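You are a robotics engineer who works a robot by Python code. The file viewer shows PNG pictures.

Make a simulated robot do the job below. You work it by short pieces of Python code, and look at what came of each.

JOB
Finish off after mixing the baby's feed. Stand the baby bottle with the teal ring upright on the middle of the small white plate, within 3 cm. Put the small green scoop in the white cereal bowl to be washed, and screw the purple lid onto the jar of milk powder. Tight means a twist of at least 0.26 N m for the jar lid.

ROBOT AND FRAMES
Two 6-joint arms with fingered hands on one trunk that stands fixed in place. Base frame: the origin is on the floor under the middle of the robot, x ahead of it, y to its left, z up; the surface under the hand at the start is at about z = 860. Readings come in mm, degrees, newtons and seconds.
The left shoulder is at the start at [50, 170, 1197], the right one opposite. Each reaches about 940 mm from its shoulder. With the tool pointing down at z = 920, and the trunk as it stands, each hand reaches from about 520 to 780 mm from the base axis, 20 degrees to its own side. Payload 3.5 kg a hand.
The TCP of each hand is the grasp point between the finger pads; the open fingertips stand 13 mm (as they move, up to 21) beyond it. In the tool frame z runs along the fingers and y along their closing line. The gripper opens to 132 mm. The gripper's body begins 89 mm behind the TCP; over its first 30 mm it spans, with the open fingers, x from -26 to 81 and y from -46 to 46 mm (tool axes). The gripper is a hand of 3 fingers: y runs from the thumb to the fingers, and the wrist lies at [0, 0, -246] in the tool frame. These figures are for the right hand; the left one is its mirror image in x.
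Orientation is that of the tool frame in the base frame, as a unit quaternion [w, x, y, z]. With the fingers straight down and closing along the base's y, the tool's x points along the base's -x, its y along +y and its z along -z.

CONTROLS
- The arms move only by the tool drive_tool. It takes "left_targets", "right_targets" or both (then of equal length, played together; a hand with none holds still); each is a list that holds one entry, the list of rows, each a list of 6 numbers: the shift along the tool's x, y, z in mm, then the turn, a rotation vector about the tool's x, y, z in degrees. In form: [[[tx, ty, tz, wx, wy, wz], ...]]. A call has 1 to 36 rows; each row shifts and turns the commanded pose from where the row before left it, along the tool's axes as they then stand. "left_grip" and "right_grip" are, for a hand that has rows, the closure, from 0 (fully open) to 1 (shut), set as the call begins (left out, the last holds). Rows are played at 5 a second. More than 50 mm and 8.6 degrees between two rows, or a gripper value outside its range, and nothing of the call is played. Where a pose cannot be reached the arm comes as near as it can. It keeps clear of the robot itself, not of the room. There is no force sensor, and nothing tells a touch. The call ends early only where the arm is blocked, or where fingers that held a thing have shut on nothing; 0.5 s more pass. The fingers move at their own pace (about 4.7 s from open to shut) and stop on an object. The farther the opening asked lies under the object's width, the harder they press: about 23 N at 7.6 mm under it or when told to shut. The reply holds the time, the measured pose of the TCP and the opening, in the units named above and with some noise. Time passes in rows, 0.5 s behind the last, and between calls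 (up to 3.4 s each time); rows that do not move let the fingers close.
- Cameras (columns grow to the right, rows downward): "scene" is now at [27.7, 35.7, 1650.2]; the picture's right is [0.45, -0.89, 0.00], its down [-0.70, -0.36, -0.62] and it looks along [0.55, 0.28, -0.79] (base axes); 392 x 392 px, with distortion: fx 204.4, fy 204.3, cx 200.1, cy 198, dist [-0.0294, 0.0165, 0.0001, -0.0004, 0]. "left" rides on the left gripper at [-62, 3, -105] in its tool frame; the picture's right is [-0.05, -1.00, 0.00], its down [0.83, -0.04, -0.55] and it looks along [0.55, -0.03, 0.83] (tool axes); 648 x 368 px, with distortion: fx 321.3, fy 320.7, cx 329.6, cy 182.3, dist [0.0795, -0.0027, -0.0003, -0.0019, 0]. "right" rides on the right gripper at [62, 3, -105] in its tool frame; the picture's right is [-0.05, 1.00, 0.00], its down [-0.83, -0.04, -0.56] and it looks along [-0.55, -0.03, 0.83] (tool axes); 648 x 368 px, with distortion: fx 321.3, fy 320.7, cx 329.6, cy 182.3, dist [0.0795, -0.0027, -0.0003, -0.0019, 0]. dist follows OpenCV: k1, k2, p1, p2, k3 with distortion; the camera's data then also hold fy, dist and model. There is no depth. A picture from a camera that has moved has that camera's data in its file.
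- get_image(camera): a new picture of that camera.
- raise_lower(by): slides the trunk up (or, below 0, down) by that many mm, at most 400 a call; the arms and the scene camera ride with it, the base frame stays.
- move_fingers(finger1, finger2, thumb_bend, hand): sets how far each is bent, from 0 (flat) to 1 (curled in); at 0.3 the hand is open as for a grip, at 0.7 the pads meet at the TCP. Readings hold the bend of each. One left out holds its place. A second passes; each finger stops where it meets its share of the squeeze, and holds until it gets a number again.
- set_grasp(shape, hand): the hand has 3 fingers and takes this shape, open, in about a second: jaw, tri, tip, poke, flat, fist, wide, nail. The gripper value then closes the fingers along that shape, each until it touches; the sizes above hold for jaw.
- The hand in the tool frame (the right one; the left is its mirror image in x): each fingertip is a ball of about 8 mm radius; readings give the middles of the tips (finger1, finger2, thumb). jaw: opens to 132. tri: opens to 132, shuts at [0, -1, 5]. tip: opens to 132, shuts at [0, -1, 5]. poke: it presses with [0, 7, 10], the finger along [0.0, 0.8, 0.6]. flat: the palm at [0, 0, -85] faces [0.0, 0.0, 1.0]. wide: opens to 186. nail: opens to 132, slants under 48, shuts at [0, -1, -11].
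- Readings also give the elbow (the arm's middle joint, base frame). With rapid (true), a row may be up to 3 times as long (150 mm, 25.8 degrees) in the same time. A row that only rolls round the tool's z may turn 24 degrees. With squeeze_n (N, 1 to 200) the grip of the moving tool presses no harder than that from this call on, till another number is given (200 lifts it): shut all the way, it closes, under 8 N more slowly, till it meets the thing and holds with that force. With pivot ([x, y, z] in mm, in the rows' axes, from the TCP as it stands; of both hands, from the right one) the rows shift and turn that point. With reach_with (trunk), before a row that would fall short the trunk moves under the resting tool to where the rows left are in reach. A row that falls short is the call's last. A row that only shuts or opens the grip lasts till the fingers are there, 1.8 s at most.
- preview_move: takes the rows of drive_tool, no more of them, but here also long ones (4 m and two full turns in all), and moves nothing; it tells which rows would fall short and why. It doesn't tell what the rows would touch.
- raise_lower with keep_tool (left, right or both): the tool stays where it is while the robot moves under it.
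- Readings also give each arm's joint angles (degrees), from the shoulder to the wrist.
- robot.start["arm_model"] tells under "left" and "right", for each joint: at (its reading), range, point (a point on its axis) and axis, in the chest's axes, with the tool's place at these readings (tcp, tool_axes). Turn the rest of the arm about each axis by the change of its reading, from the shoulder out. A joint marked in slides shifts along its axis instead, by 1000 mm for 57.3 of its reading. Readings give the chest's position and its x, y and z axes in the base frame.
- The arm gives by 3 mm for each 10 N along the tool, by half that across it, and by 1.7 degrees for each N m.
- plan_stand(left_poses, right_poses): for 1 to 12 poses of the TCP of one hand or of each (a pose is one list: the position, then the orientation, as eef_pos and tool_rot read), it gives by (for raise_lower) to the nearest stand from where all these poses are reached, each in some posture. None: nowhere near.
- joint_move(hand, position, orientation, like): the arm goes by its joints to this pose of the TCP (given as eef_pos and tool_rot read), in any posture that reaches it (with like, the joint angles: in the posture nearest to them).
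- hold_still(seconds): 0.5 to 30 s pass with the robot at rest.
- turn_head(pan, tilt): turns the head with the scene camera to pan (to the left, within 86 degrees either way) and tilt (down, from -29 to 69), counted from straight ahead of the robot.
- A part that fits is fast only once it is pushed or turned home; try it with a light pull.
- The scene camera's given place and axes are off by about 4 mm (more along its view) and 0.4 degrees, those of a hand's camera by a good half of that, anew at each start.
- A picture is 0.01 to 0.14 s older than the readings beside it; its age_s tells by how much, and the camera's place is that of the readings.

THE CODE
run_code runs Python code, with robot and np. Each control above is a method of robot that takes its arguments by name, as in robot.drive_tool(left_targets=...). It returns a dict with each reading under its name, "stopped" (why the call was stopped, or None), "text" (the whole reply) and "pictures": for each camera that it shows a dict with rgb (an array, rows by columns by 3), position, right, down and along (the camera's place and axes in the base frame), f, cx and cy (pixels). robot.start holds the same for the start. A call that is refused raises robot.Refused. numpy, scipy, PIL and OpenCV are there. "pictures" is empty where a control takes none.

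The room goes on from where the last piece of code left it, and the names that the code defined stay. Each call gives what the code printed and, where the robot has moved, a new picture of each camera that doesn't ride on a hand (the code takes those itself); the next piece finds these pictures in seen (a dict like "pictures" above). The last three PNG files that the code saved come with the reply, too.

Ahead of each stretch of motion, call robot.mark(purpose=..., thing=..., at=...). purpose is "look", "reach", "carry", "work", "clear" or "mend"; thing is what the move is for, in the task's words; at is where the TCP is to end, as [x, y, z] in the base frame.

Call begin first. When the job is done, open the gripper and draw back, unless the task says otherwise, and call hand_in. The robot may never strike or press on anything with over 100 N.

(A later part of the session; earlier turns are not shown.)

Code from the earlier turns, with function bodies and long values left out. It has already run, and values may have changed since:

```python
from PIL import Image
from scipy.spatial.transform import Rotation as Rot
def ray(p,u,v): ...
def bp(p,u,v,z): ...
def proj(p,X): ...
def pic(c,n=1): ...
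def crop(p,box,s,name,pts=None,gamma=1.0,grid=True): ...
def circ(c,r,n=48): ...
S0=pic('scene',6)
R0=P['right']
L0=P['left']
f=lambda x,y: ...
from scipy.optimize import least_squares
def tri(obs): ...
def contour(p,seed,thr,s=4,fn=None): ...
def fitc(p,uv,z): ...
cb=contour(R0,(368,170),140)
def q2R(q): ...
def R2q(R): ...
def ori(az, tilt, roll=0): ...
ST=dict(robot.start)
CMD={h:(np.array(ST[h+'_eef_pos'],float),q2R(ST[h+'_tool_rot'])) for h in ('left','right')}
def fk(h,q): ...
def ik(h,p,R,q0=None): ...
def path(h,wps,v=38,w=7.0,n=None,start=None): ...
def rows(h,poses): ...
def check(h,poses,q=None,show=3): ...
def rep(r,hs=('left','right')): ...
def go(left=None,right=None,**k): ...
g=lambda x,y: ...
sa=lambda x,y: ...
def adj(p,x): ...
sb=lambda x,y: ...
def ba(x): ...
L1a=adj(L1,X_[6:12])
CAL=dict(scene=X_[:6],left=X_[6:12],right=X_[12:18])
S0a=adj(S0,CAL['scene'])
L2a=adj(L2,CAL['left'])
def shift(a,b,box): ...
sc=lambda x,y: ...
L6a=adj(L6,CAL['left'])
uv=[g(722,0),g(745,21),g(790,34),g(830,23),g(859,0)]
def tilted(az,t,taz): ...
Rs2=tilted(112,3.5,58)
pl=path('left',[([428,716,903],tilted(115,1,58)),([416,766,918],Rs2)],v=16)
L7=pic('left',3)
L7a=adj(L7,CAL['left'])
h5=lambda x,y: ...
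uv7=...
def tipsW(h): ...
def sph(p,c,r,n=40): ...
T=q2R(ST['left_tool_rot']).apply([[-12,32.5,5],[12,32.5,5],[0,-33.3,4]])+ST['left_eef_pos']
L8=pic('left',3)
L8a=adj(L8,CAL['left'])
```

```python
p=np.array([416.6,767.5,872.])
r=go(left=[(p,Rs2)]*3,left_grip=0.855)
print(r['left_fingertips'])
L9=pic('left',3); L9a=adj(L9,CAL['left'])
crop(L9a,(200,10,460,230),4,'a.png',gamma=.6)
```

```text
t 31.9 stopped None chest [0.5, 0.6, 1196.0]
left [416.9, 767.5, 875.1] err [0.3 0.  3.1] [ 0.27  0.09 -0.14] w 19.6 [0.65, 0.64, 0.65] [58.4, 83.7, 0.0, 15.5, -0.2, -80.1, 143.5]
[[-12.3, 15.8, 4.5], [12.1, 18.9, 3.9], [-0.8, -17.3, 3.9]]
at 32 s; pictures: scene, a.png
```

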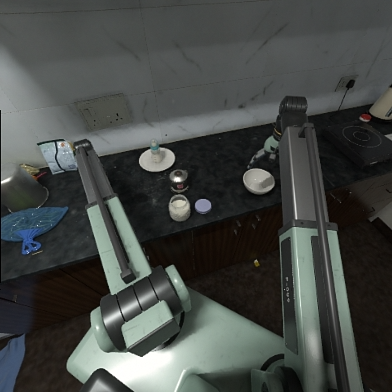

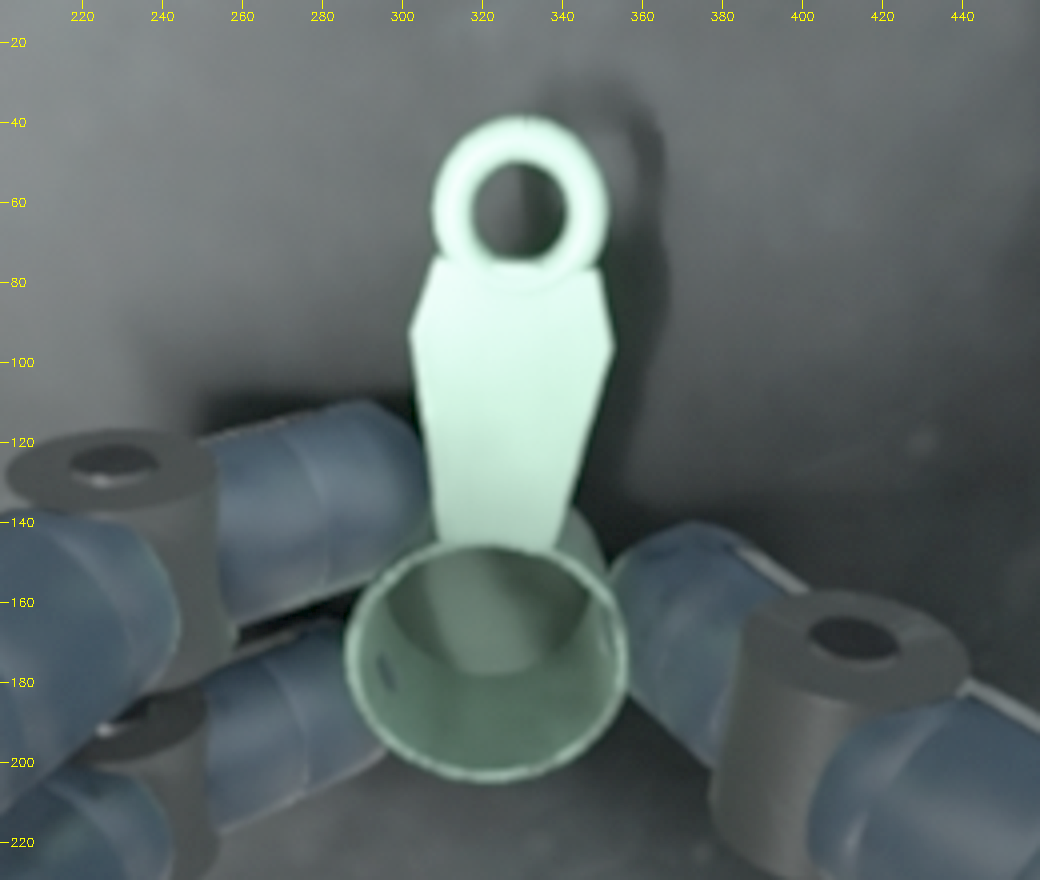

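```python
robot.mark(purpose='carry',thing='small green scoop',at=[745,85,885])
r=go(left=path('left',[([420,760,935],tilted(110,3.5,57))],v=20))
L10=pic('left',2); crop(L10,(200,10,460,230),4,'a.png',gamma=.6)
e1=bp(S0a,*f(300,812),858);e2=bp(S0a,*f(1190,555),858);print('edge',e1,e2)
print('jar',bp(S0a,*proj(S0,[461,361,865])[0],863),'lid',bp(S0a,202.7,204.7,877))
Rw=ori(100,70);Pw=np.array([402,150,940.])
Rbw=ori(-7,6)
plL=path('left',[([470,680,1025],ori(95,4)),([610,420,1050],ori(50,5)),([725,140,1025],ori(3,6)),([742,86,975],Rbw)],v=38)
plR=path('right',[([530,105,1020],ori(50,36)),(Pw,Rw)],v=36,w=7.6)
check('left',plL);check('right',plR)
def body(h,p,R):
    sh=np.array([50,170 if h=='left' else -170,1197.]);w=p-R.apply([0,0,246]);t=np.linspace(0,1,15)[:,None]
    return np.vstack([sh+(w-sh)*t,w+(p-w)*t])
from scipy.spatial.distance import cdist
print([int(cdist(body('left',*plL[i]),body('right',*plR[min(i,len(plR)-1)])).min()) for i in range(len(plL))])
plR+= [plR[-1]]*(len(plL)-len(plR))
print(robot.preview_move(left_targets=[rows('left',plL)],right_targets=[rows('right',plR)])['text'])
```

```text
t 33.9 stopped None chest [0.7, 0.9, 1196.0]
left [420.8, 760.9, 937.6] err [0.8 0.9 2.6] [ 0.04 -0.04  0.04] w 20.4 [0.65, 0.63, 0.64] [57.9, 88.9, 0.0, 14.9, -0.1, -85.2, 142.2]
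edge [219.04558854 456.3198975  858.        ] [720.0246232  -40.27576811 858.        ]
jar [451.32654404 350.58744851 863.        ] lid [528.68066233 270.76485477 877.        ]
0 [424. 754. 944.] [ 57.4  89.4   0.   14.8  -0.1 -86.  141.4]  
3 [ 462.  694. 1019.] [ 51.   95.9   0.   13.6  -2.4 -93.  136.1]  
6 [ 511.  609. 1038.] [ 42.7  97.9  -0.   11.9  -2.6 -94.5 128.5]  
9 [ 565.  510. 1047.] [ 32.5  99.1  -0.   10.7  -2.4 -95.1 122. ]  
12 [ 615.  408. 1050.] [ 22.   99.4  -0.   10.4  -2.2 -94.9 115.7]  
15 [ 662.  304. 1046.] [ 11.7  98.9  -0.   10.9  -1.6 -93.8 109.1]  
18 [ 703.  200. 1036.] [  2.2  97.6  -0.   12.3  -1.1 -91.9 101.7]  
21 [ 734.  111. 1005.] [ -5.   94.6  -0.   13.9  -0.3 -88.6  92.9]  
23 [742.  86. 975.] [ -6.9  92.   -0.   14.4   0.1 -86.   89.9]  
0 [ 634.   51. 1102.] [ -20.8  103.8    0.    12.4   -0.  -102.5  -70.9]  
3 [ 600.   71. 1073.] [-22.7 102.   -0.    7.7   2.6 -88.6 -85.2]  
6 [ 560.   92. 1042.] [ -23.4   97.8   -0.     2.8    9.3  -72.4 -104. ]  
9 [ 516.  111. 1010.] [ -21.2   90.4   -0.    -0.7   26.2  -59.4 -131.2] BAD [3]
10 [ 501.  117. 1000.] [ -19.2   87.2   -0.    -1.1   35.6  -58.6 -142.8] BAD [3]
11 [485. 123. 990.] [ -17.4   83.7   -0.    -1.3   44.8  -59.4 -154.6] BAD [3]
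12 [470. 128. 980.] [ -15.8   80.1   -0.    -1.3   53.   -61.7 -165.9] BAD [3]
13 [453. 134. 970.] [ -14.5   76.5   -0.    -1.    59.9  -65.2 -176.2] BAD [3, 6]
14 [436. 140. 960.] [ -13.7   73.1   -0.    -0.5   65.4  -69.5 -185.5] BAD [3, 6]
15 [419. 145. 950.] [ -13.2   69.8   -0.     0.2   69.6  -74.3 -193.7] BAD [6]
16 [407. 149. 943.] [ -13.2   67.6   -0.     0.7   71.8  -77.9 -198.9] BAD [6]
17 [402. 150. 940.] [ -13.2   66.8   -0.     1.    72.6  -79.4 -201. ] BAD [6]
[319, 318, 316, 315, 314, 313, 312, 312, 313, 317, 321, 324, 323, 309, 302, 305, 309, 303, 295, 287, 279, 264, 250, 244]
right hand would fall short: row 10, 11, 12, 13, 14, 15, 16, 17 (row 10: joint 3 at its end (1 is at the shoulder); short by 20.0 mm and 8.0 degrees; another posture of the arm reaches the last pose; with reach_with the robot looks for a place from which the rows are in reach)
left fingertips at the last pose, as now bent (base frame): [[756.0, 100.0, 971.0], [733.0, 107.0, 968.0], [740.0, 67.0, 970.0]]
right fingertips at the last pose, as now bent (base frame): [[329.0, 137.0, 928.0], [327.0, 145.0, 951.0], [475.0, 166.0, 940.0]]
at 34 s; pictures: scene, a.png
```

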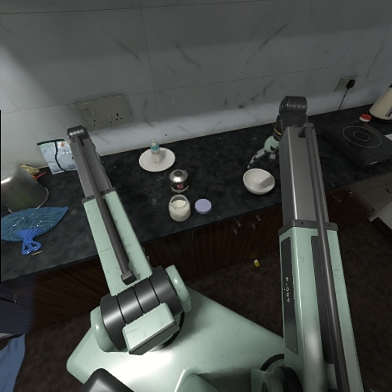

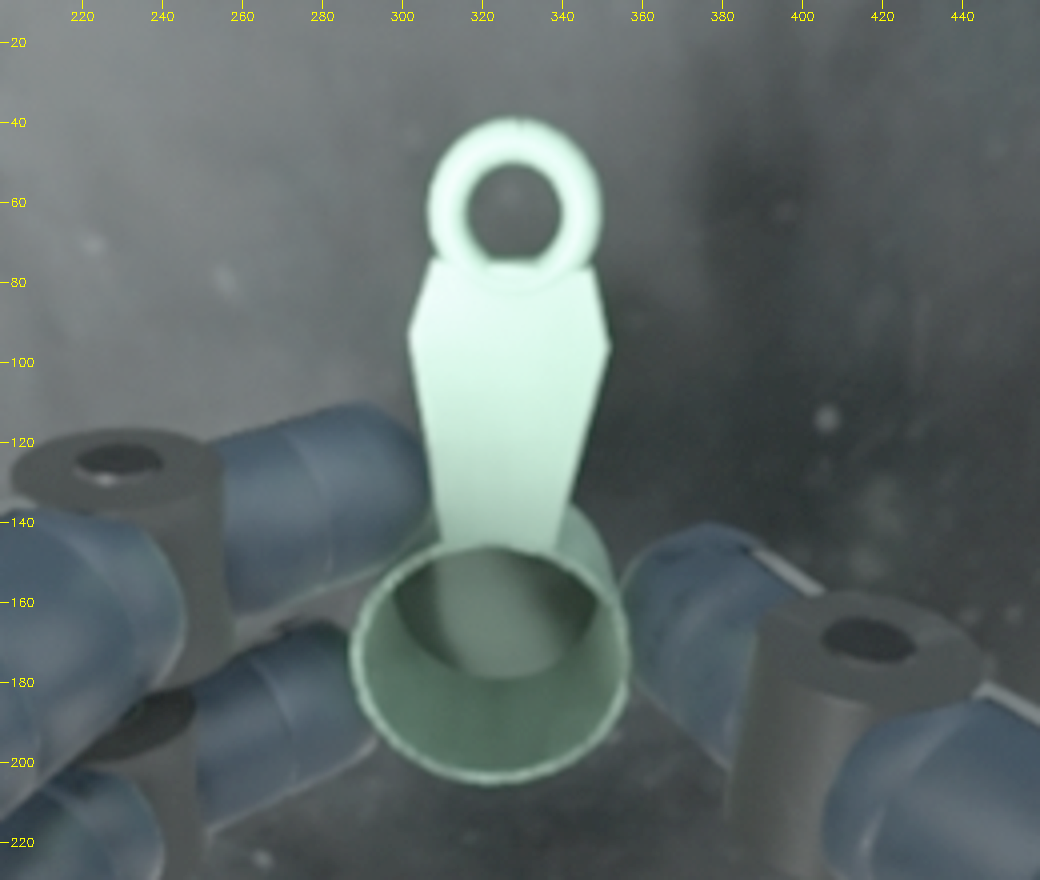

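```python
J=np.array([451,350.5,896.])
Rw=ori(96,70);Pw=np.array([402,160,945.])
qw=ik('right',Pw,Rw,[-13,67,0,1,-107,79,-21]);print(qw)
q0=np.array(ST['right_joint angles'])
for t in np.linspace(0,1,11):
    p,R=fk('right',q0+(qw-q0)*t);print(p.round(),(p+R.apply([85,0,-110])).round())
Rj=ori(64,70)
check('right',path('right',[([420,262,915],ori(78,70)),(J,Rj)],start=(Pw,Rw),v=25),qw,1)
```

```text
[ -14.88663744   66.68919312    0.            0.16782431 -105.50717549   74.40043607  -19.59446013]
[ 639.   48. 1107.] [ 554.   48. 1217.]
[ 700.   16. 1073.] [ 587.   34. 1153.]
[ 751.  -13. 1064.] [ 621.   13. 1105.]
[ 787.  -26. 1071.] [ 649.   -6. 1074.]
[ 804.  -17. 1086.] [ 668.  -15. 1055.]
[ 797.   15. 1096.] [ 673.  -11. 1040.]
[ 765.   62. 1092.] [ 659.    4. 1023.]
[ 707.  113. 1069.] [626.  25. 999.]
[ 623.  153. 1031.] [572.  41. 967.]
[518. 172. 985.] [500.  44. 932.]
[402. 160. 945.] [416.  28. 903.]
0 [403. 166. 943.] [ -15.9   66.3    0.     0.1 -104.7   72.5  -19.5]  
1 [404. 182. 938.] [ -18.4   65.5    0.    -0.  -102.7   67.7  -19.2] BAD [3]
2 [408. 203. 931.] [-22.   64.4   0.   -0.  -99.7  60.9 -18.9] BAD [3]
3 [412. 224. 925.] [-25.8  63.6   0.    0.1 -96.5  54.  -18.7]  
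4 [416. 246. 919.] [-29.6  62.9   0.    0.3 -93.   47.2 -18.8]  
5 [421. 267. 914.] [-33.5  62.6   0.    0.6 -89.3  40.5 -19.1]  
6 [427. 288. 909.] [-37.   62.5   0.    1.2 -85.7  34.4 -19.7]  
7 [434. 309. 904.] [-40.4  62.6   0.    1.9 -81.8  28.6 -20.7]  
8 [442. 330. 900.] [-43.4  62.9   0.    2.7 -77.3  22.9 -22.4]  
9 [448. 344. 897.] [-45.5  63.2   0.    3.4 -73.5  19.1 -24.3]  
10 [451. 351. 896.] [-46.3  63.4   0.    3.6 -71.7  17.5 -25.4]
at 34 s; pictures: none, as the robot has not moved
```

```python
Rw=ori(104,70);Pw=np.array([402,108,945.])
qw=ik('right',Pw,Rw,qw);print(qw)
robot.mark(purpose='reach',thing='jar of milk powder',at=Pw.tolist())
r=robot.joint_move(hand='right',position=Pw.tolist(),orientation=R2q(Rw),like=[float(x) for x in qw])
CMD['right']=(Pw,Rw);rep(r)
if r['stopped'] is None and np.linalg.norm(np.array(r['right_eef_pos'])-Pw)<10:
    robot.mark(purpose='carry',thing='small green scoop',at=[745,85,885])
    r=go(left=plL)
L11=pic('left',3);L11a=adj(L11,CAL['left']); crop(L11,(0,0,648,368),2,'a.png')
R1=pic('right',3);R1a=adj(R1,CAL['right']); crop(R1,(0,0,648,368),2,'b.png')
```

```text
[  -7.46948971   67.83143395    0.            1.34269861 -110.97975062   88.26079048  -22.99000885]
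t 39.0 stopped None chest [0.5, 0.7, 1196.0]
left [420.7, 760.7, 937.8] err [0.7 0.7 2.8] [ 0.04 -0.04  0.04] w 18.4 [0.65, 0.63, 0.64] [57.8, 88.9, 0.0, 14.9, -0.1, -85.2, 142.2]
right [401.9, 107.8, 944.3] err [-0.1 -0.2 -0.7] [-0.09  0.07  0.34] w 132.0 [0.3, 0.3, 0.3] [-7.4, 67.9, 0.0, 1.5, -111.1, 88.5, -22.9]
t 45.1 stopped None chest [-0.1, 0.5, 1196.3]
left [741.8, 85.6, 974.4] err [-0.2 -0.4 -0.6] [0.27 0.24 0.01] w 18.4 [0.65, 0.63, 0.64] [-7.0, 91.9, 0.0, 14.5, -0.3, -86.1, 90.1]
at 45 s; pictures: scene, a.png, b.png
```

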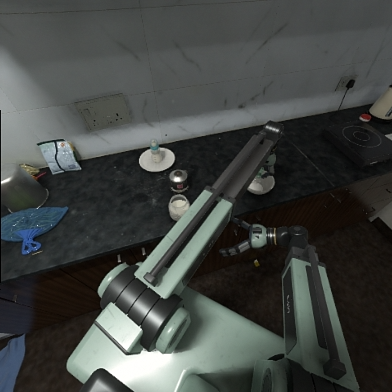

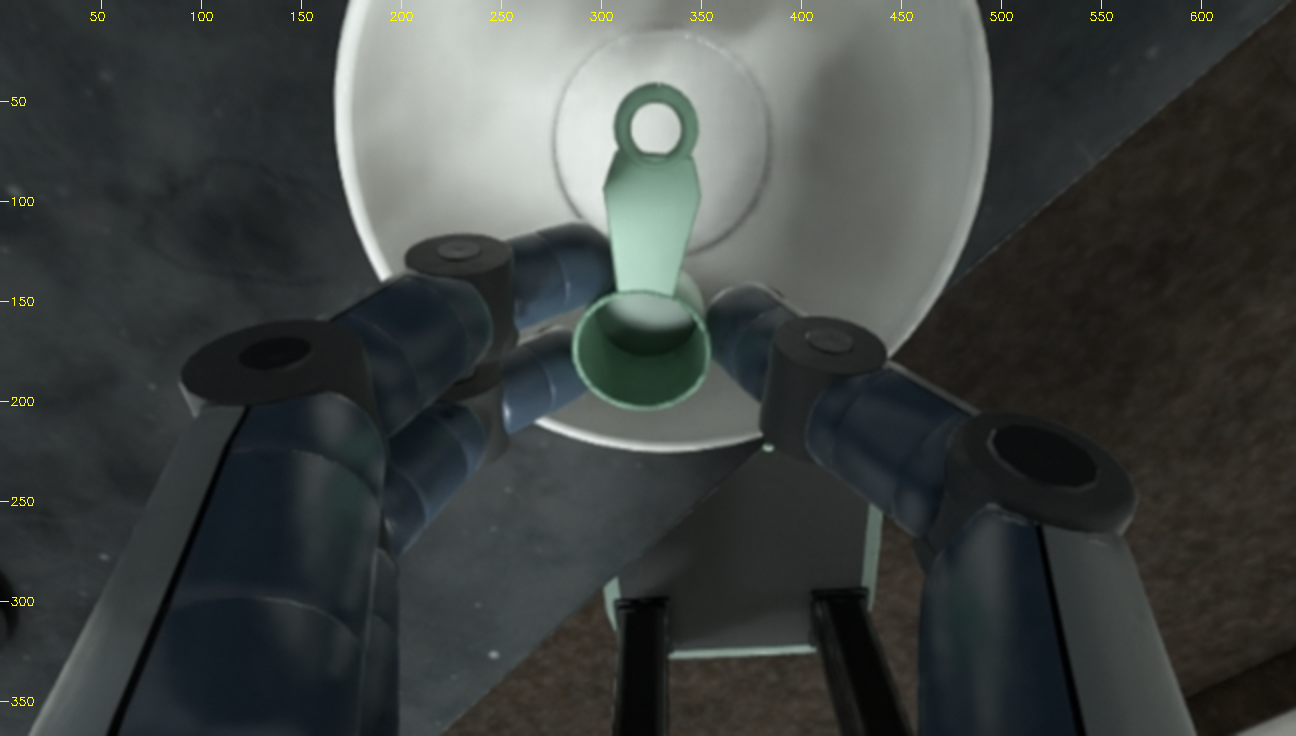

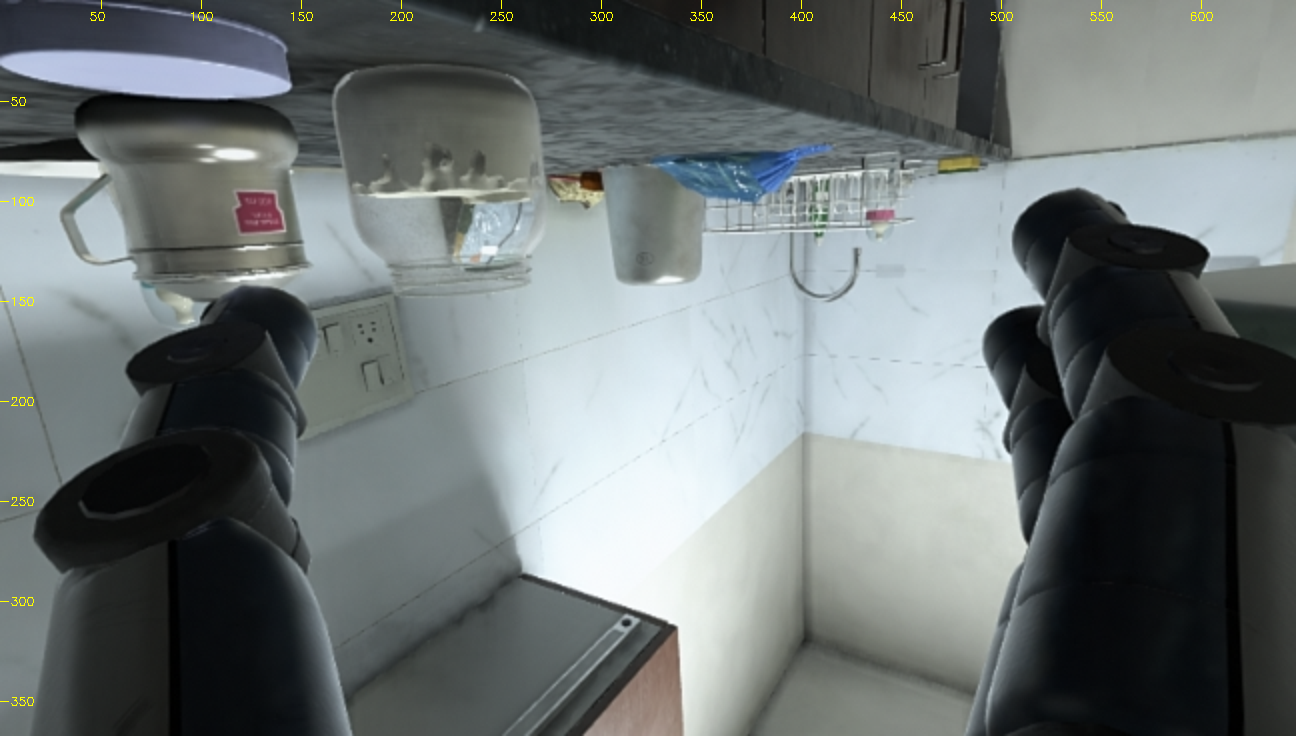

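```python
R0a=adj(R0,CAL['right'])
def fit3(sets,x0):
    def e(c): return np.concatenate([[np.linalg.norm(bp(p,u,v,c[2])[:2]-c[:2])-c[3] for u,v in uv] for p,uv in sets])
    r=least_squares(e,x0);return r.x.round(1),r.fun.std().round(2)
rim=[g(*a) for a in [(347,5),(334,110),(345,195),(385,278),(540,425),(660,452),(755,440),(890,355),(955,270),(992,110),(978,5)]]
print('rim',fit3([(L11a,rim),(R0a,cb[::130])],[757,83,925,76]))
fl=[g(*a) for a in [(554,145),(575,78),(660,30),(745,75),(770,145),(745,215),(695,250),(578,213)]]
fl0=[g(*a) for a in [(667,295),(725,242),(783,292),(725,345),(766,330),(685,332)]]
print('floor',fit3([(L11a,fl),(R0a,fl0)],[757,83,865,35]))
for z in (862,866):print(fitc(L11a,fl,z))
print('edge',bp(L11a,*g(1290,0),858),bp(L11a,*g(440,735),858))
Rl=q2R(ST['left_tool_rot']);pl_=np.array(ST['left_eef_pos'])
def intool(p,u,v,x):
    o=Rl.inv().apply(p['position']-pl_);d=Rl.inv().apply(ray(p,u,v));return (o+d*(x-o[0])/d[0]).round(1)
for n,a,x in (('f dist',(459,250),-22),('f dist edge',(405,258),-22),('f mid',(275,353),-23),('f mid edge',(181,380),-23),('t dist',(829,341),-10),('t mid',(1044,455),-12),('t mid edge',(1136,490),-12)):print(n,intool(L11a,*g(*a),x))
```

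```text
rim (array([756.7,  83.2, 925.3,  75.9]), np.float64(0.71))
floor (array([756.4,  83.8, 868.6,  34.2]), np.float64(0.55))
(array([755.2,  84.2,  34.9]), np.float64(0.27))
(array([755.9,  84.1,  34.3]), np.float64(0.27))
edge [780.19344134 -98.39899685 858.        ] [455.20844812 225.24256662 858.        ]
f dist [-22.   30.9 -14.3]
f dist edge [-22.   37.4 -18. ]
f mid [-23.   41.6 -44.8]
f mid edge [-23.   47.5 -50.1]
t dist [-10.  -26.1 -15.3]
t mid [-12.  -45.1 -43.1]
t mid edge [-12.  -52.5 -48.4]
at 45 s; pictures: none, as the robot has not moved
```

```python
r=go(left=path('left',[([751,85,925],Rbw),([752.5,85,885],Rbw)],v=18))
crop(pic('left',2),(0,0,648,368),2,'a.png')
robot.mark(purpose='clear',thing='small green scoop',at=[748,86,965])
r=go(left=[CMD['left']]*2,left_grip=0.75)
crop(pic('left',2),(0,0,648,368),2,'b.png')
Image.fromarray(R1['rgb']).save('r1.jpg')
crop(R1a,(0,0,290,160),5,'c.png',pts=np.vstack([circ([451,350.5,z],r_) for z,r_ in ((864,46),(930,47),(965,34))]+[circ([529,271,z],37) for z in (859,877)]))
```

```text
t 47.1 stopped None chest [-0.1, 0.5, 1196.3]
left [752.3, 84.1, 884.2] err [-0.2 -0.9 -0.8] [0.26 0.24 0.12] w 18.4 [0.65, 0.63, 0.64] [-7.0, 84.4, 0.0, 15.3, -0.3, -78.6, 90.1]
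t 48.7 stopped None chest [-0.2, 0.4, 1196.3]
left [752.2, 83.8, 884.4] err [-0.3 -1.2 -0.6] [0.37 0.24 0.13] w 35.9 [0.6, 0.59, 0.6] [-7.0, 84.4, 0.0, 15.3, -0.3, -78.6, 90.1]
at 49 s; pictures: scene, a.png, b.png, c.png
```

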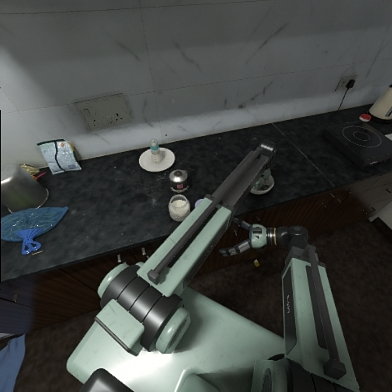

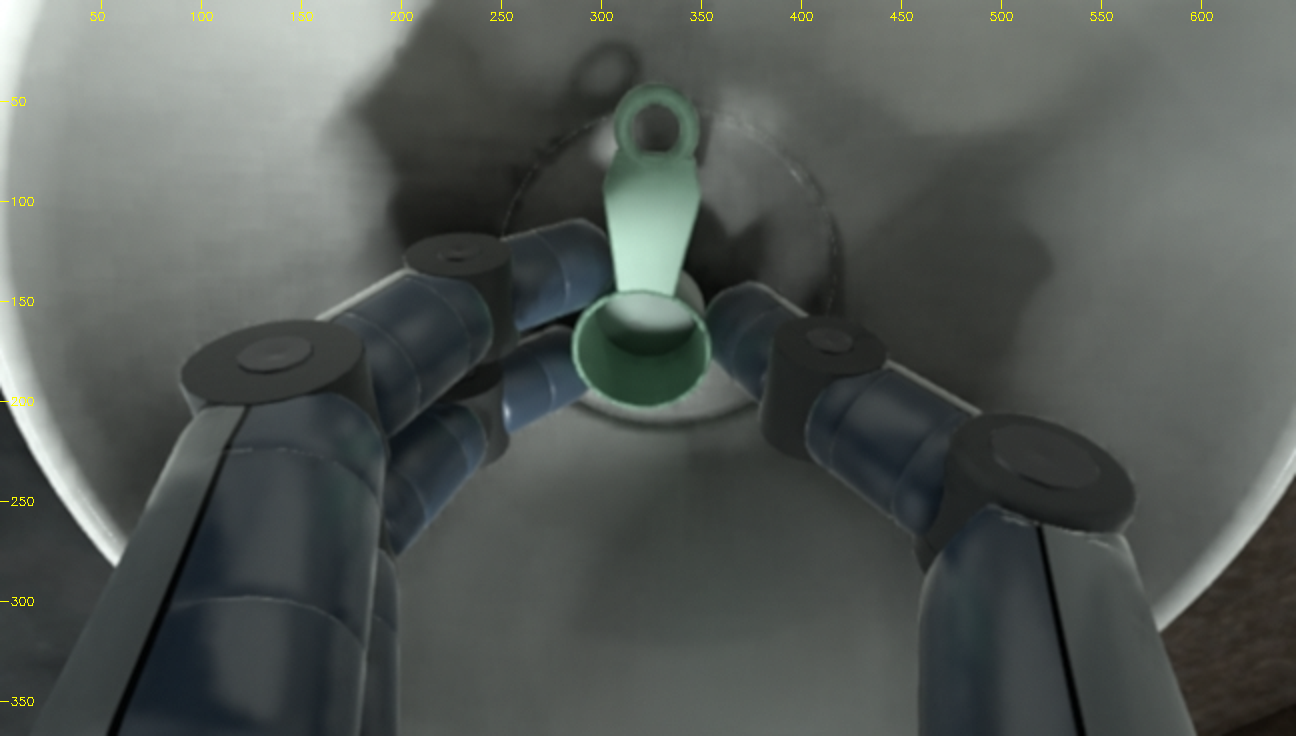

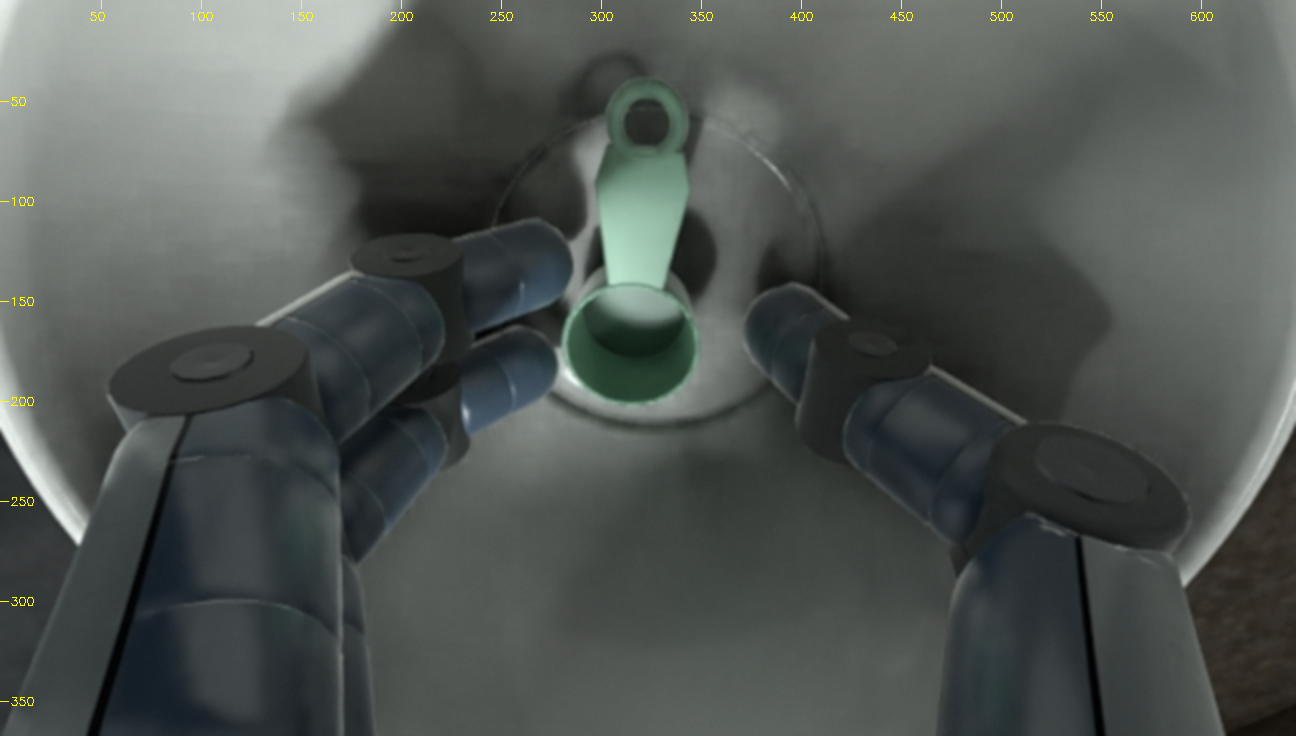

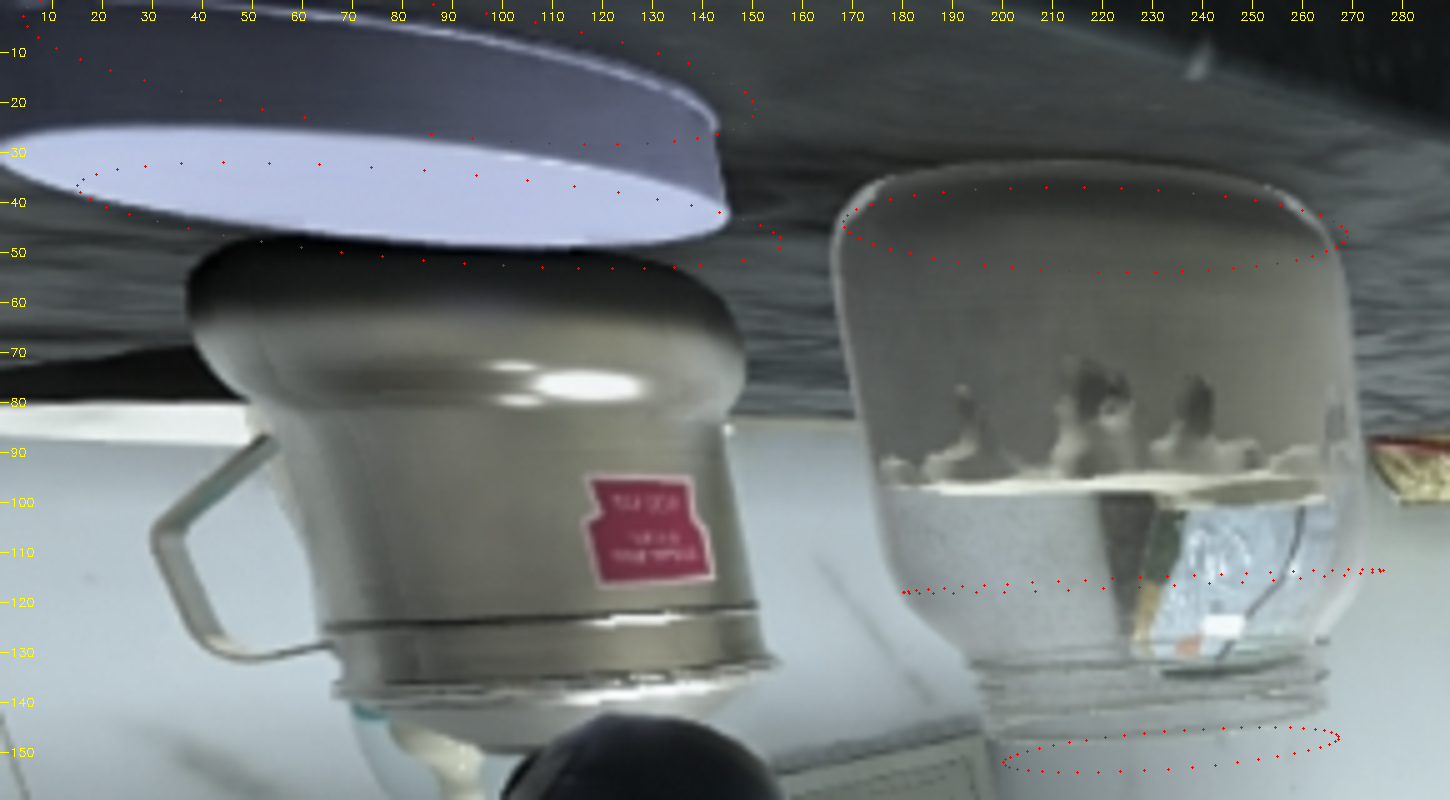

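```python
r=go(left=path('left',[([747,88,958],Rbw)],v=30))
Rl0=ori(-22,0)
robot.mark(purpose='reach',thing='purple lid',at=[532,266,874])
r=go(left=path('left',[([690,135,985],ori(-11,4.5)),([565,238,975],ori(-20,0.5)),([532,266,930],Rl0)],v=32),left_grip=0.27)
L12=pic('left',4);L12a=adj(L12,CAL['left']); crop(L12,(0,0,648,368),2,'a.png')
R2=pic('right',4);R2a=adj(R2,CAL['right']); crop(R2,(0,0,300,170),4,'b.png')
S=adj(pic('scene',4),CAL['scene']); crop(S,(130,130,290,260),8,'c.png',gamma=.8)
```

```text
t 50.8 stopped None chest [-0.1, 0.5, 1196.3]
left [745.0, 87.5, 958.0] err [-2.  -0.5  0. ] [0.26 0.24 0.12] w 33.8 [0.6, 0.6, 0.6] [-6.9, 90.5, 0.0, 14.7, -0.2, -84.7, 89.9]
t 53.6 stopped None chest [-0.4, 0.8, 1196.3]
left [532.7, 265.2, 930.4] err [ 0.7 -0.8  0.4] [0.13 0.09 0.1 ] w 95.7 [0.41, 0.41, 0.41] [11.2, 87.7, 0.0, 4.2, -0.3, -87.8, 57.0]
at 54 s; pictures: scene, a.png, b.png, c.png
```

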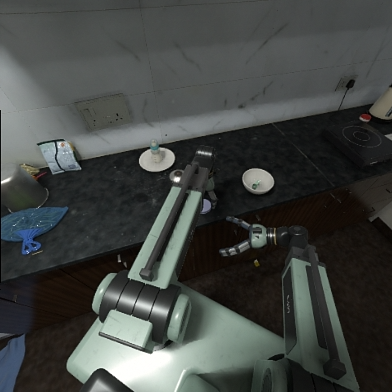

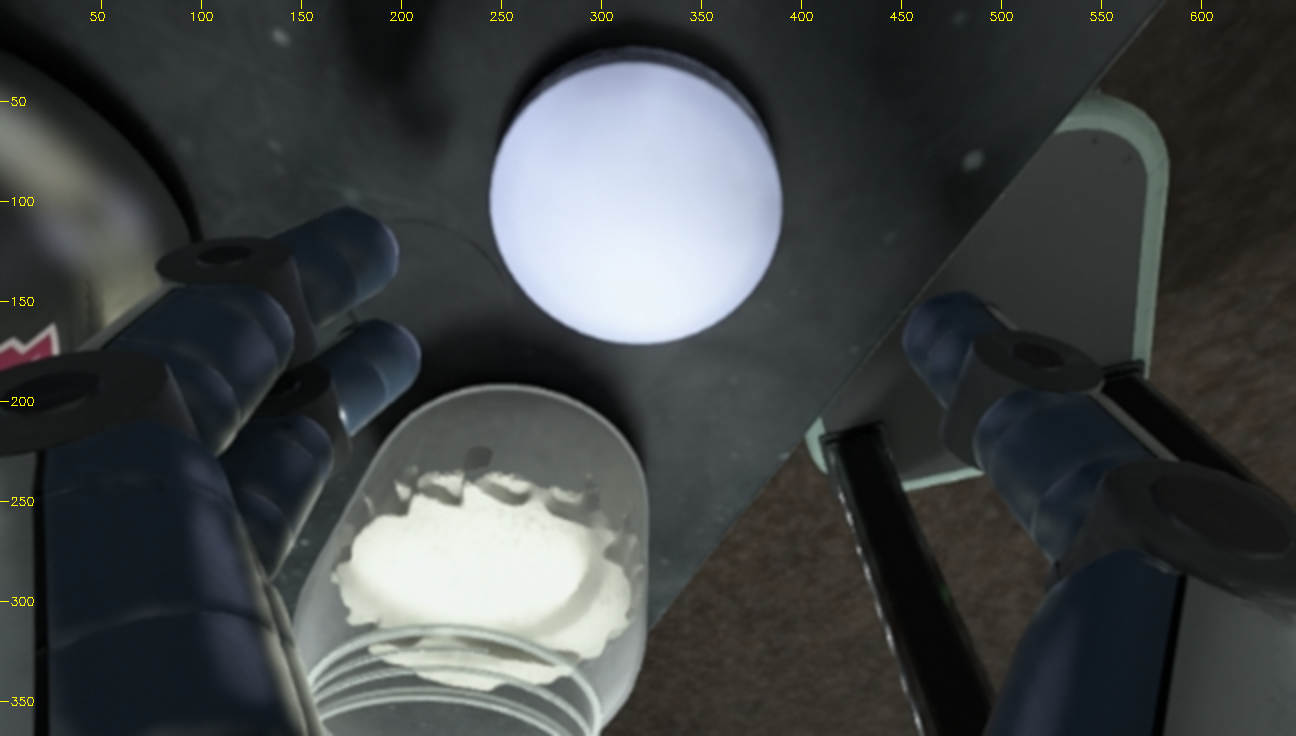

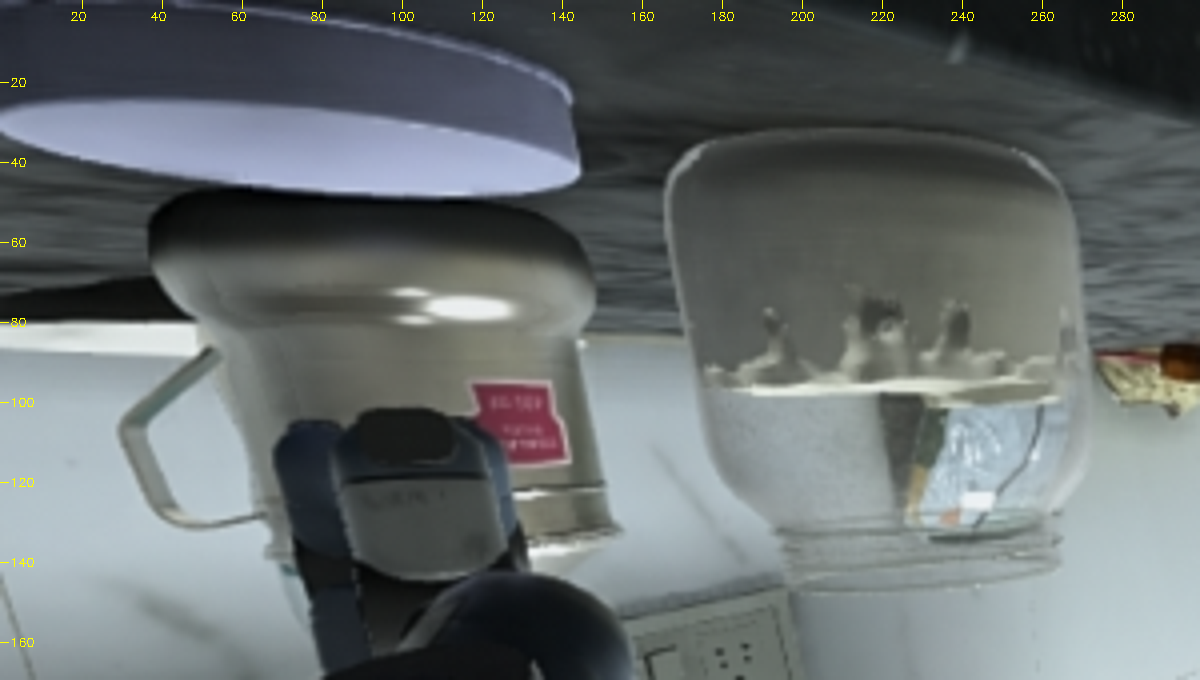

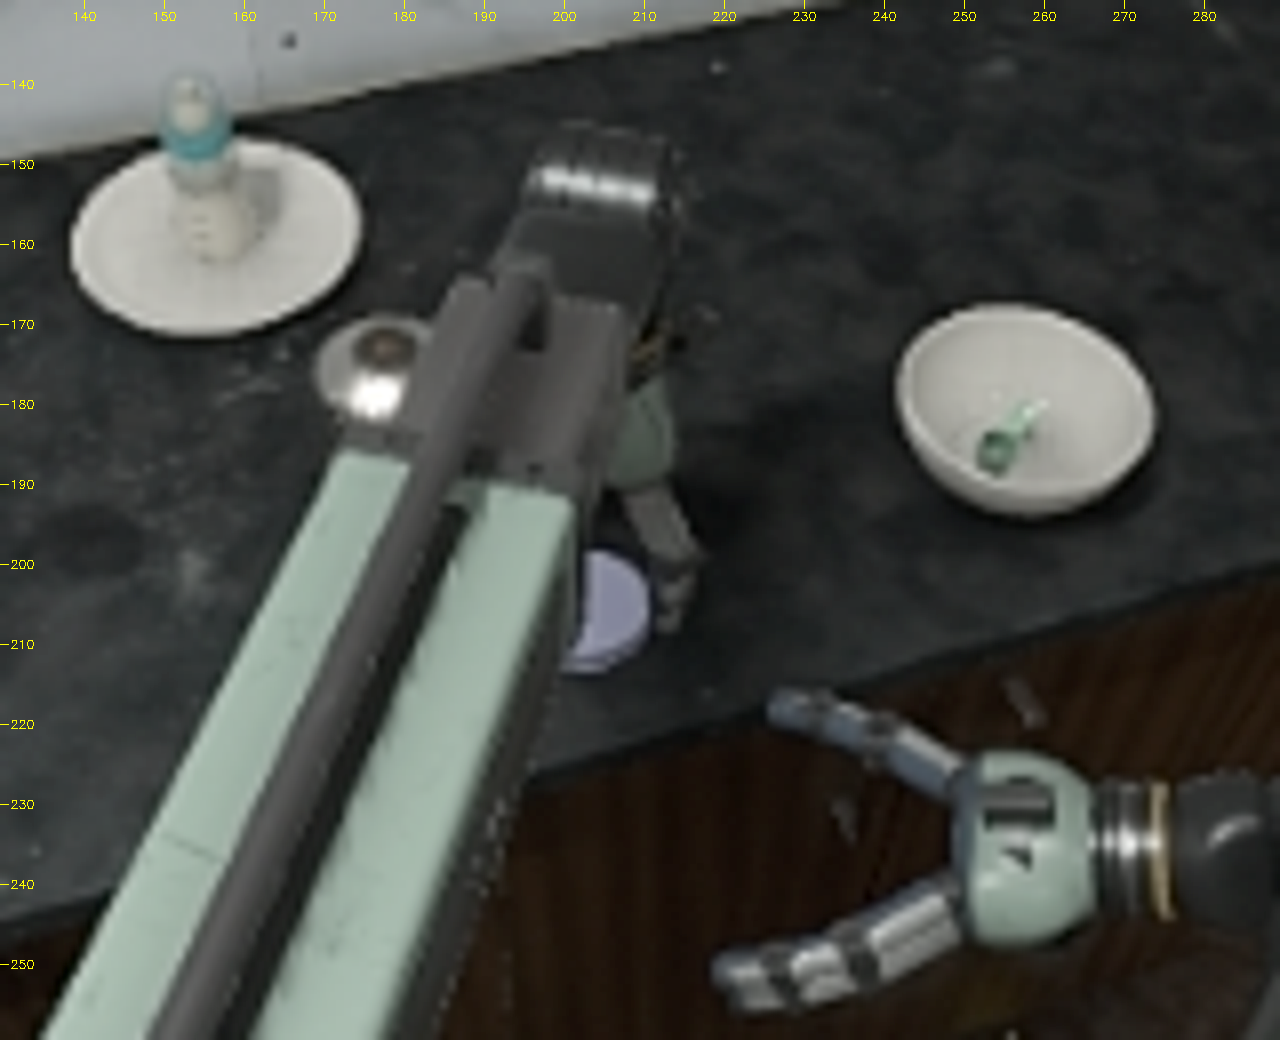

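```python
cl=contour(L12,(318,100),125)
for z in (872,875,878):print(z,fitc(L12a,cl[::20],z))
clr=contour(R2,(70,36),135,fn=lambda a:a[...,2]);clr=clr[clr[:,0]>2]
def pixres(p,uv,c,r):
    pr=proj(p,circ(c,r,1440));return cdist(np.array(uv),pr).min(1)
rr=least_squares(lambda c:np.r_[pixres(L12a,cl[::40],c[:3],c[3]),pixres(R2a,clr[::30],c[:3],c[3])],[532,268,875,37],diff_step=1e-4);print(rr.x,np.sqrt((rr.fun**2).mean()))
rr=least_squares(lambda c:np.r_[pixres(R2a,clr[::30],c[:3],36.5)],[532,268,875],diff_step=1e-4);print(rr.x,np.sqrt((rr.fun**2).mean()))
print('speck',tri([(L12a,*g(973,160)),(L11a,*g(494,655))]))
print('edge',bp(L12a,*g(1165,0),859),bp(L12a,*g(655,632),859))
c=fitc(L12a,cl[::20],875)[0]
crop(L12a,(130,0,420,368),3,'a.png',pts=np.vstack([circ([*c[:2],z],c[2]) for z in (859,875)]+[circ([452,350.5,z],r_) for z,r_ in ((866,47),(925,47),(959,34))]))
print(R2a['position'],L12a['position'])
```

```text
872 (array([533.7, 273. ,  37.6]), np.float64(0.07))
875 (array([534.8, 272.5,  36.9]), np.float64(0.07))
878 (array([535.9, 272. ,  36.2]), np.float64(0.07))
[534.28683701 272.73753088 873.43532478  37.23772355] 0.45945222960722987
[533.20400912 266.20648408 874.49972508] 0.4525169518853887
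speck (array([515.83074182, 185.32677568, 859.03157443]), [array([0.6, 0.3]), array([-0.2, -0.3])])
edge [538.27324389 144.61816689 859.        ] [345.57222559 333.22957796 859.        ]
[428.73689802  -9.94789282 922.72258396] [ 591.76481416  246.20710609 1032.8187822 ]
at 54 s; pictures: a.png
```

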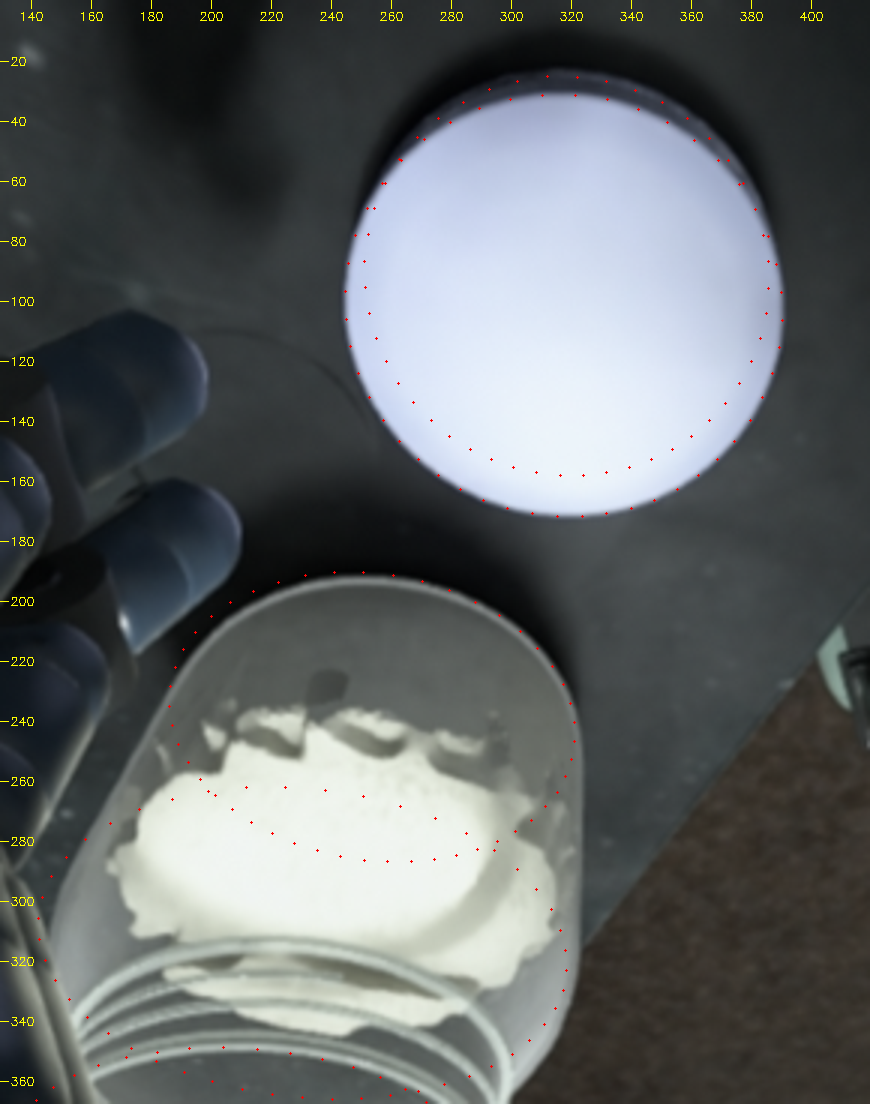

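```python
r=go(left=path('left',[([534,272,897],Rl0),([534.2,272.8,873],Rl0)],v=15),left_grip=0.31)
L13=pic('left',3);L13a=adj(L13,CAL['left'])
cl2=contour(L13,(325,160),110,fn=lambda a:a[...,2])
print(fit3([(L12a,cl[::40]),(L13a,cl2[::40])],[534,272,875,37]),fitc(L13a,cl2[::20],874.5))
crop(L13a,(0,0,648,368),2,'a.png',pts=circ([534.7,272.5,874.5],37))
R3=pic('right',3);R3a=adj(R3,CAL['right']); crop(R3,(0,0,200,110),6,'b.png',gamma=.7)
```

```text
t 55.2 stopped None chest [-0.4, 0.8, 1196.3]
left [535.4, 273.2, 875.0] err [1.2 0.4 2. ] [0.27 0.18 0.1 ] w 89.2 [0.42, 0.43, 0.44] [11.8, 81.3, 0.0, 4.7, -0.3, -81.4, 56.4]
(array([534.9, 272.4, 875.5,  36.7]), np.float64(0.15)) (array([534.3, 272.5,  37. ]), np.float64(0.16))
at 55 s; pictures: scene, a.png, b.png
```

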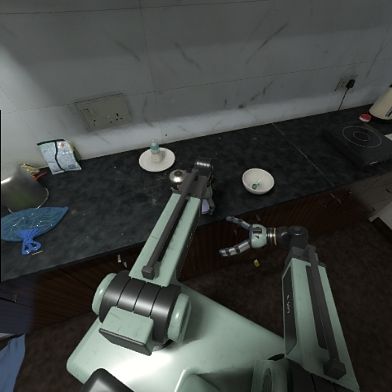

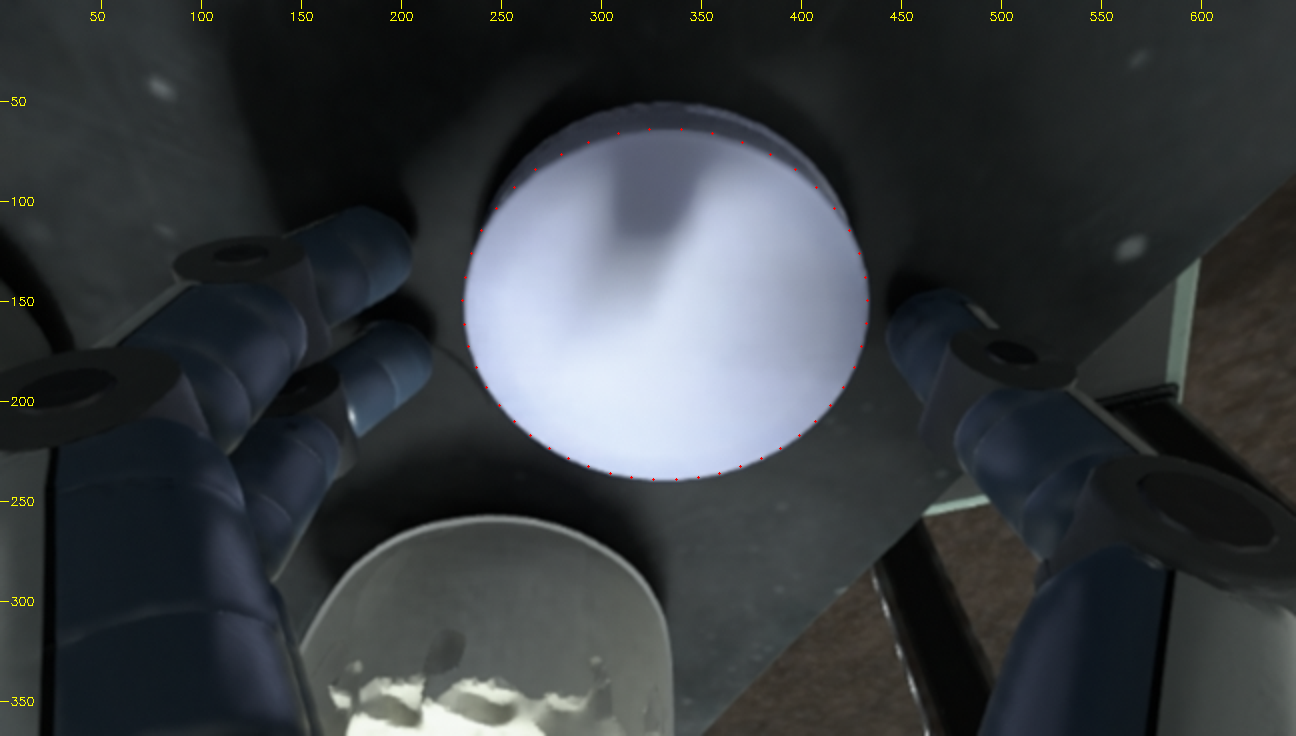

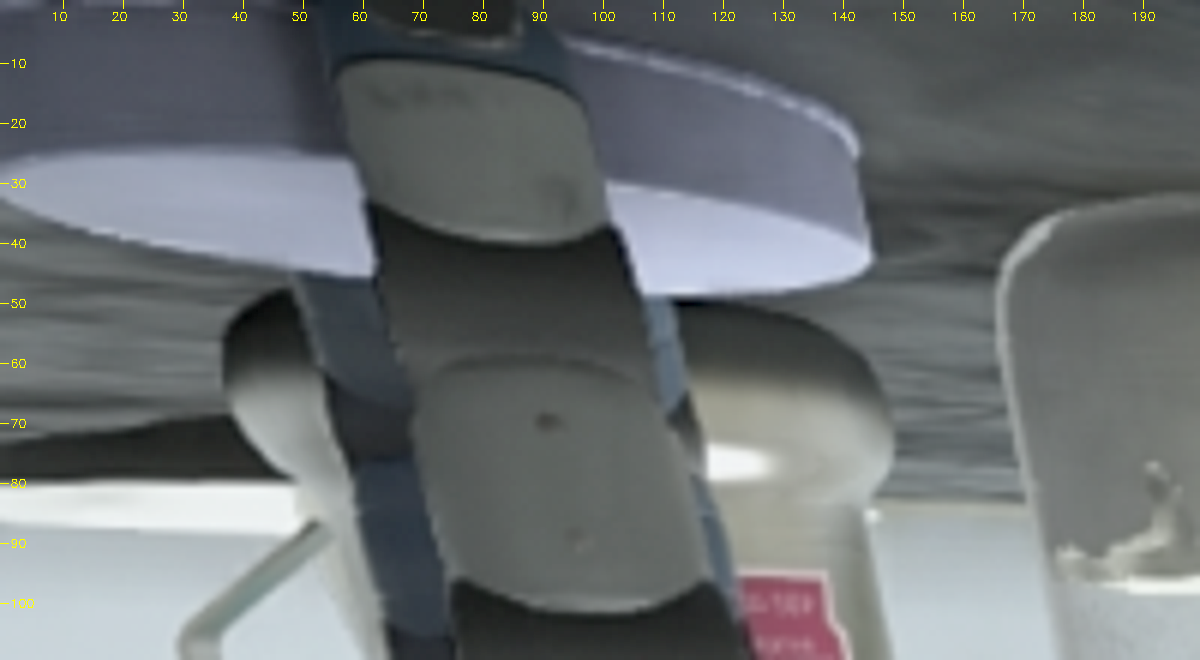

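```python
p=np.array([533.9,272.5,873.6])
r=go(left=[(p,Rl0)]*4,left_grip=0.5)
print(r['left_fingertips'])
def toolcam(h,p):
    q=dict(p);s=-1 if h=='left' else 1
    M=np.array([L0['right'],L0['down'],L0['along']]) if h=='left' else np.array([R0['right'],R0['down'],R0['along']])
    Rt=q2R(robot.start[h+'_tool_rot']).inv()
    q['right'],q['down'],q['along']=Rt.apply(M);q['position']=np.array([62.*s,3,-105]);return adj(q,CAL[h])
L14=pic('left',3);L14a=adj(L14,CAL['left'])
cl3=contour(L14,(325,180),110,fn=lambda a:a[...,2])
print(fitc(L14a,cl3[::20],875.5),fitc(toolcam('left',L14),cl3[::20],-1))
crop(L14a,(0,0,648,368),2,'a.png')
# jar body by silhouette tangents
def tang(p,uvs,c):
    o=[]
    for u,v in uvs:
        d=ray(p,u,v)[:2];d/=np.linalg.norm(d);w=c[:2]-p['position'][:2];o.append(abs(d[0]*w[1]-d[1]*w[0])-c[2])
    return o
q4=lambda x,y:(x/4-.5,y/4-.5)
sil=[(L12a,[g(650,540),g(649,600),g(352,497),g(322,556)]),(R2a,[q4(672,250),q4(693,380),q4(1079,280),q4(1088,400)])]
rr=least_squares(lambda c:np.concatenate([tang(p,u,c) for p,u in sil]),[451,350,47]);print(rr.x,rr.fun.round(1))
```

```text
t 57.3 stopped None chest [-0.5, 0.7, 1196.3]
left [535.2, 273.2, 875.1] err [1.3 0.7 1.5] [0.52 0.25 0.21] w 68.8 [0.51, 0.51, 0.48] [11.8, 81.3, 0.0, 4.7, -0.4, -81.3, 56.5]
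[[-11.9, 39.3, 5.1], [12.4, 40.0, 6.0], [-0.3, -46.4, 3.6]]
(array([533.1, 272.2,  37.6]), np.float64(2.14)) (array([ 0.6, -1.7, 37.5]), np.float64(2.14))
[453.55153596 346.30691851  46.21837432] [ 0.1  0.2  0.6 -0.2 -0.5  0.1  0.2 -0.5]
at 57 s; pictures: scene, a.png
```

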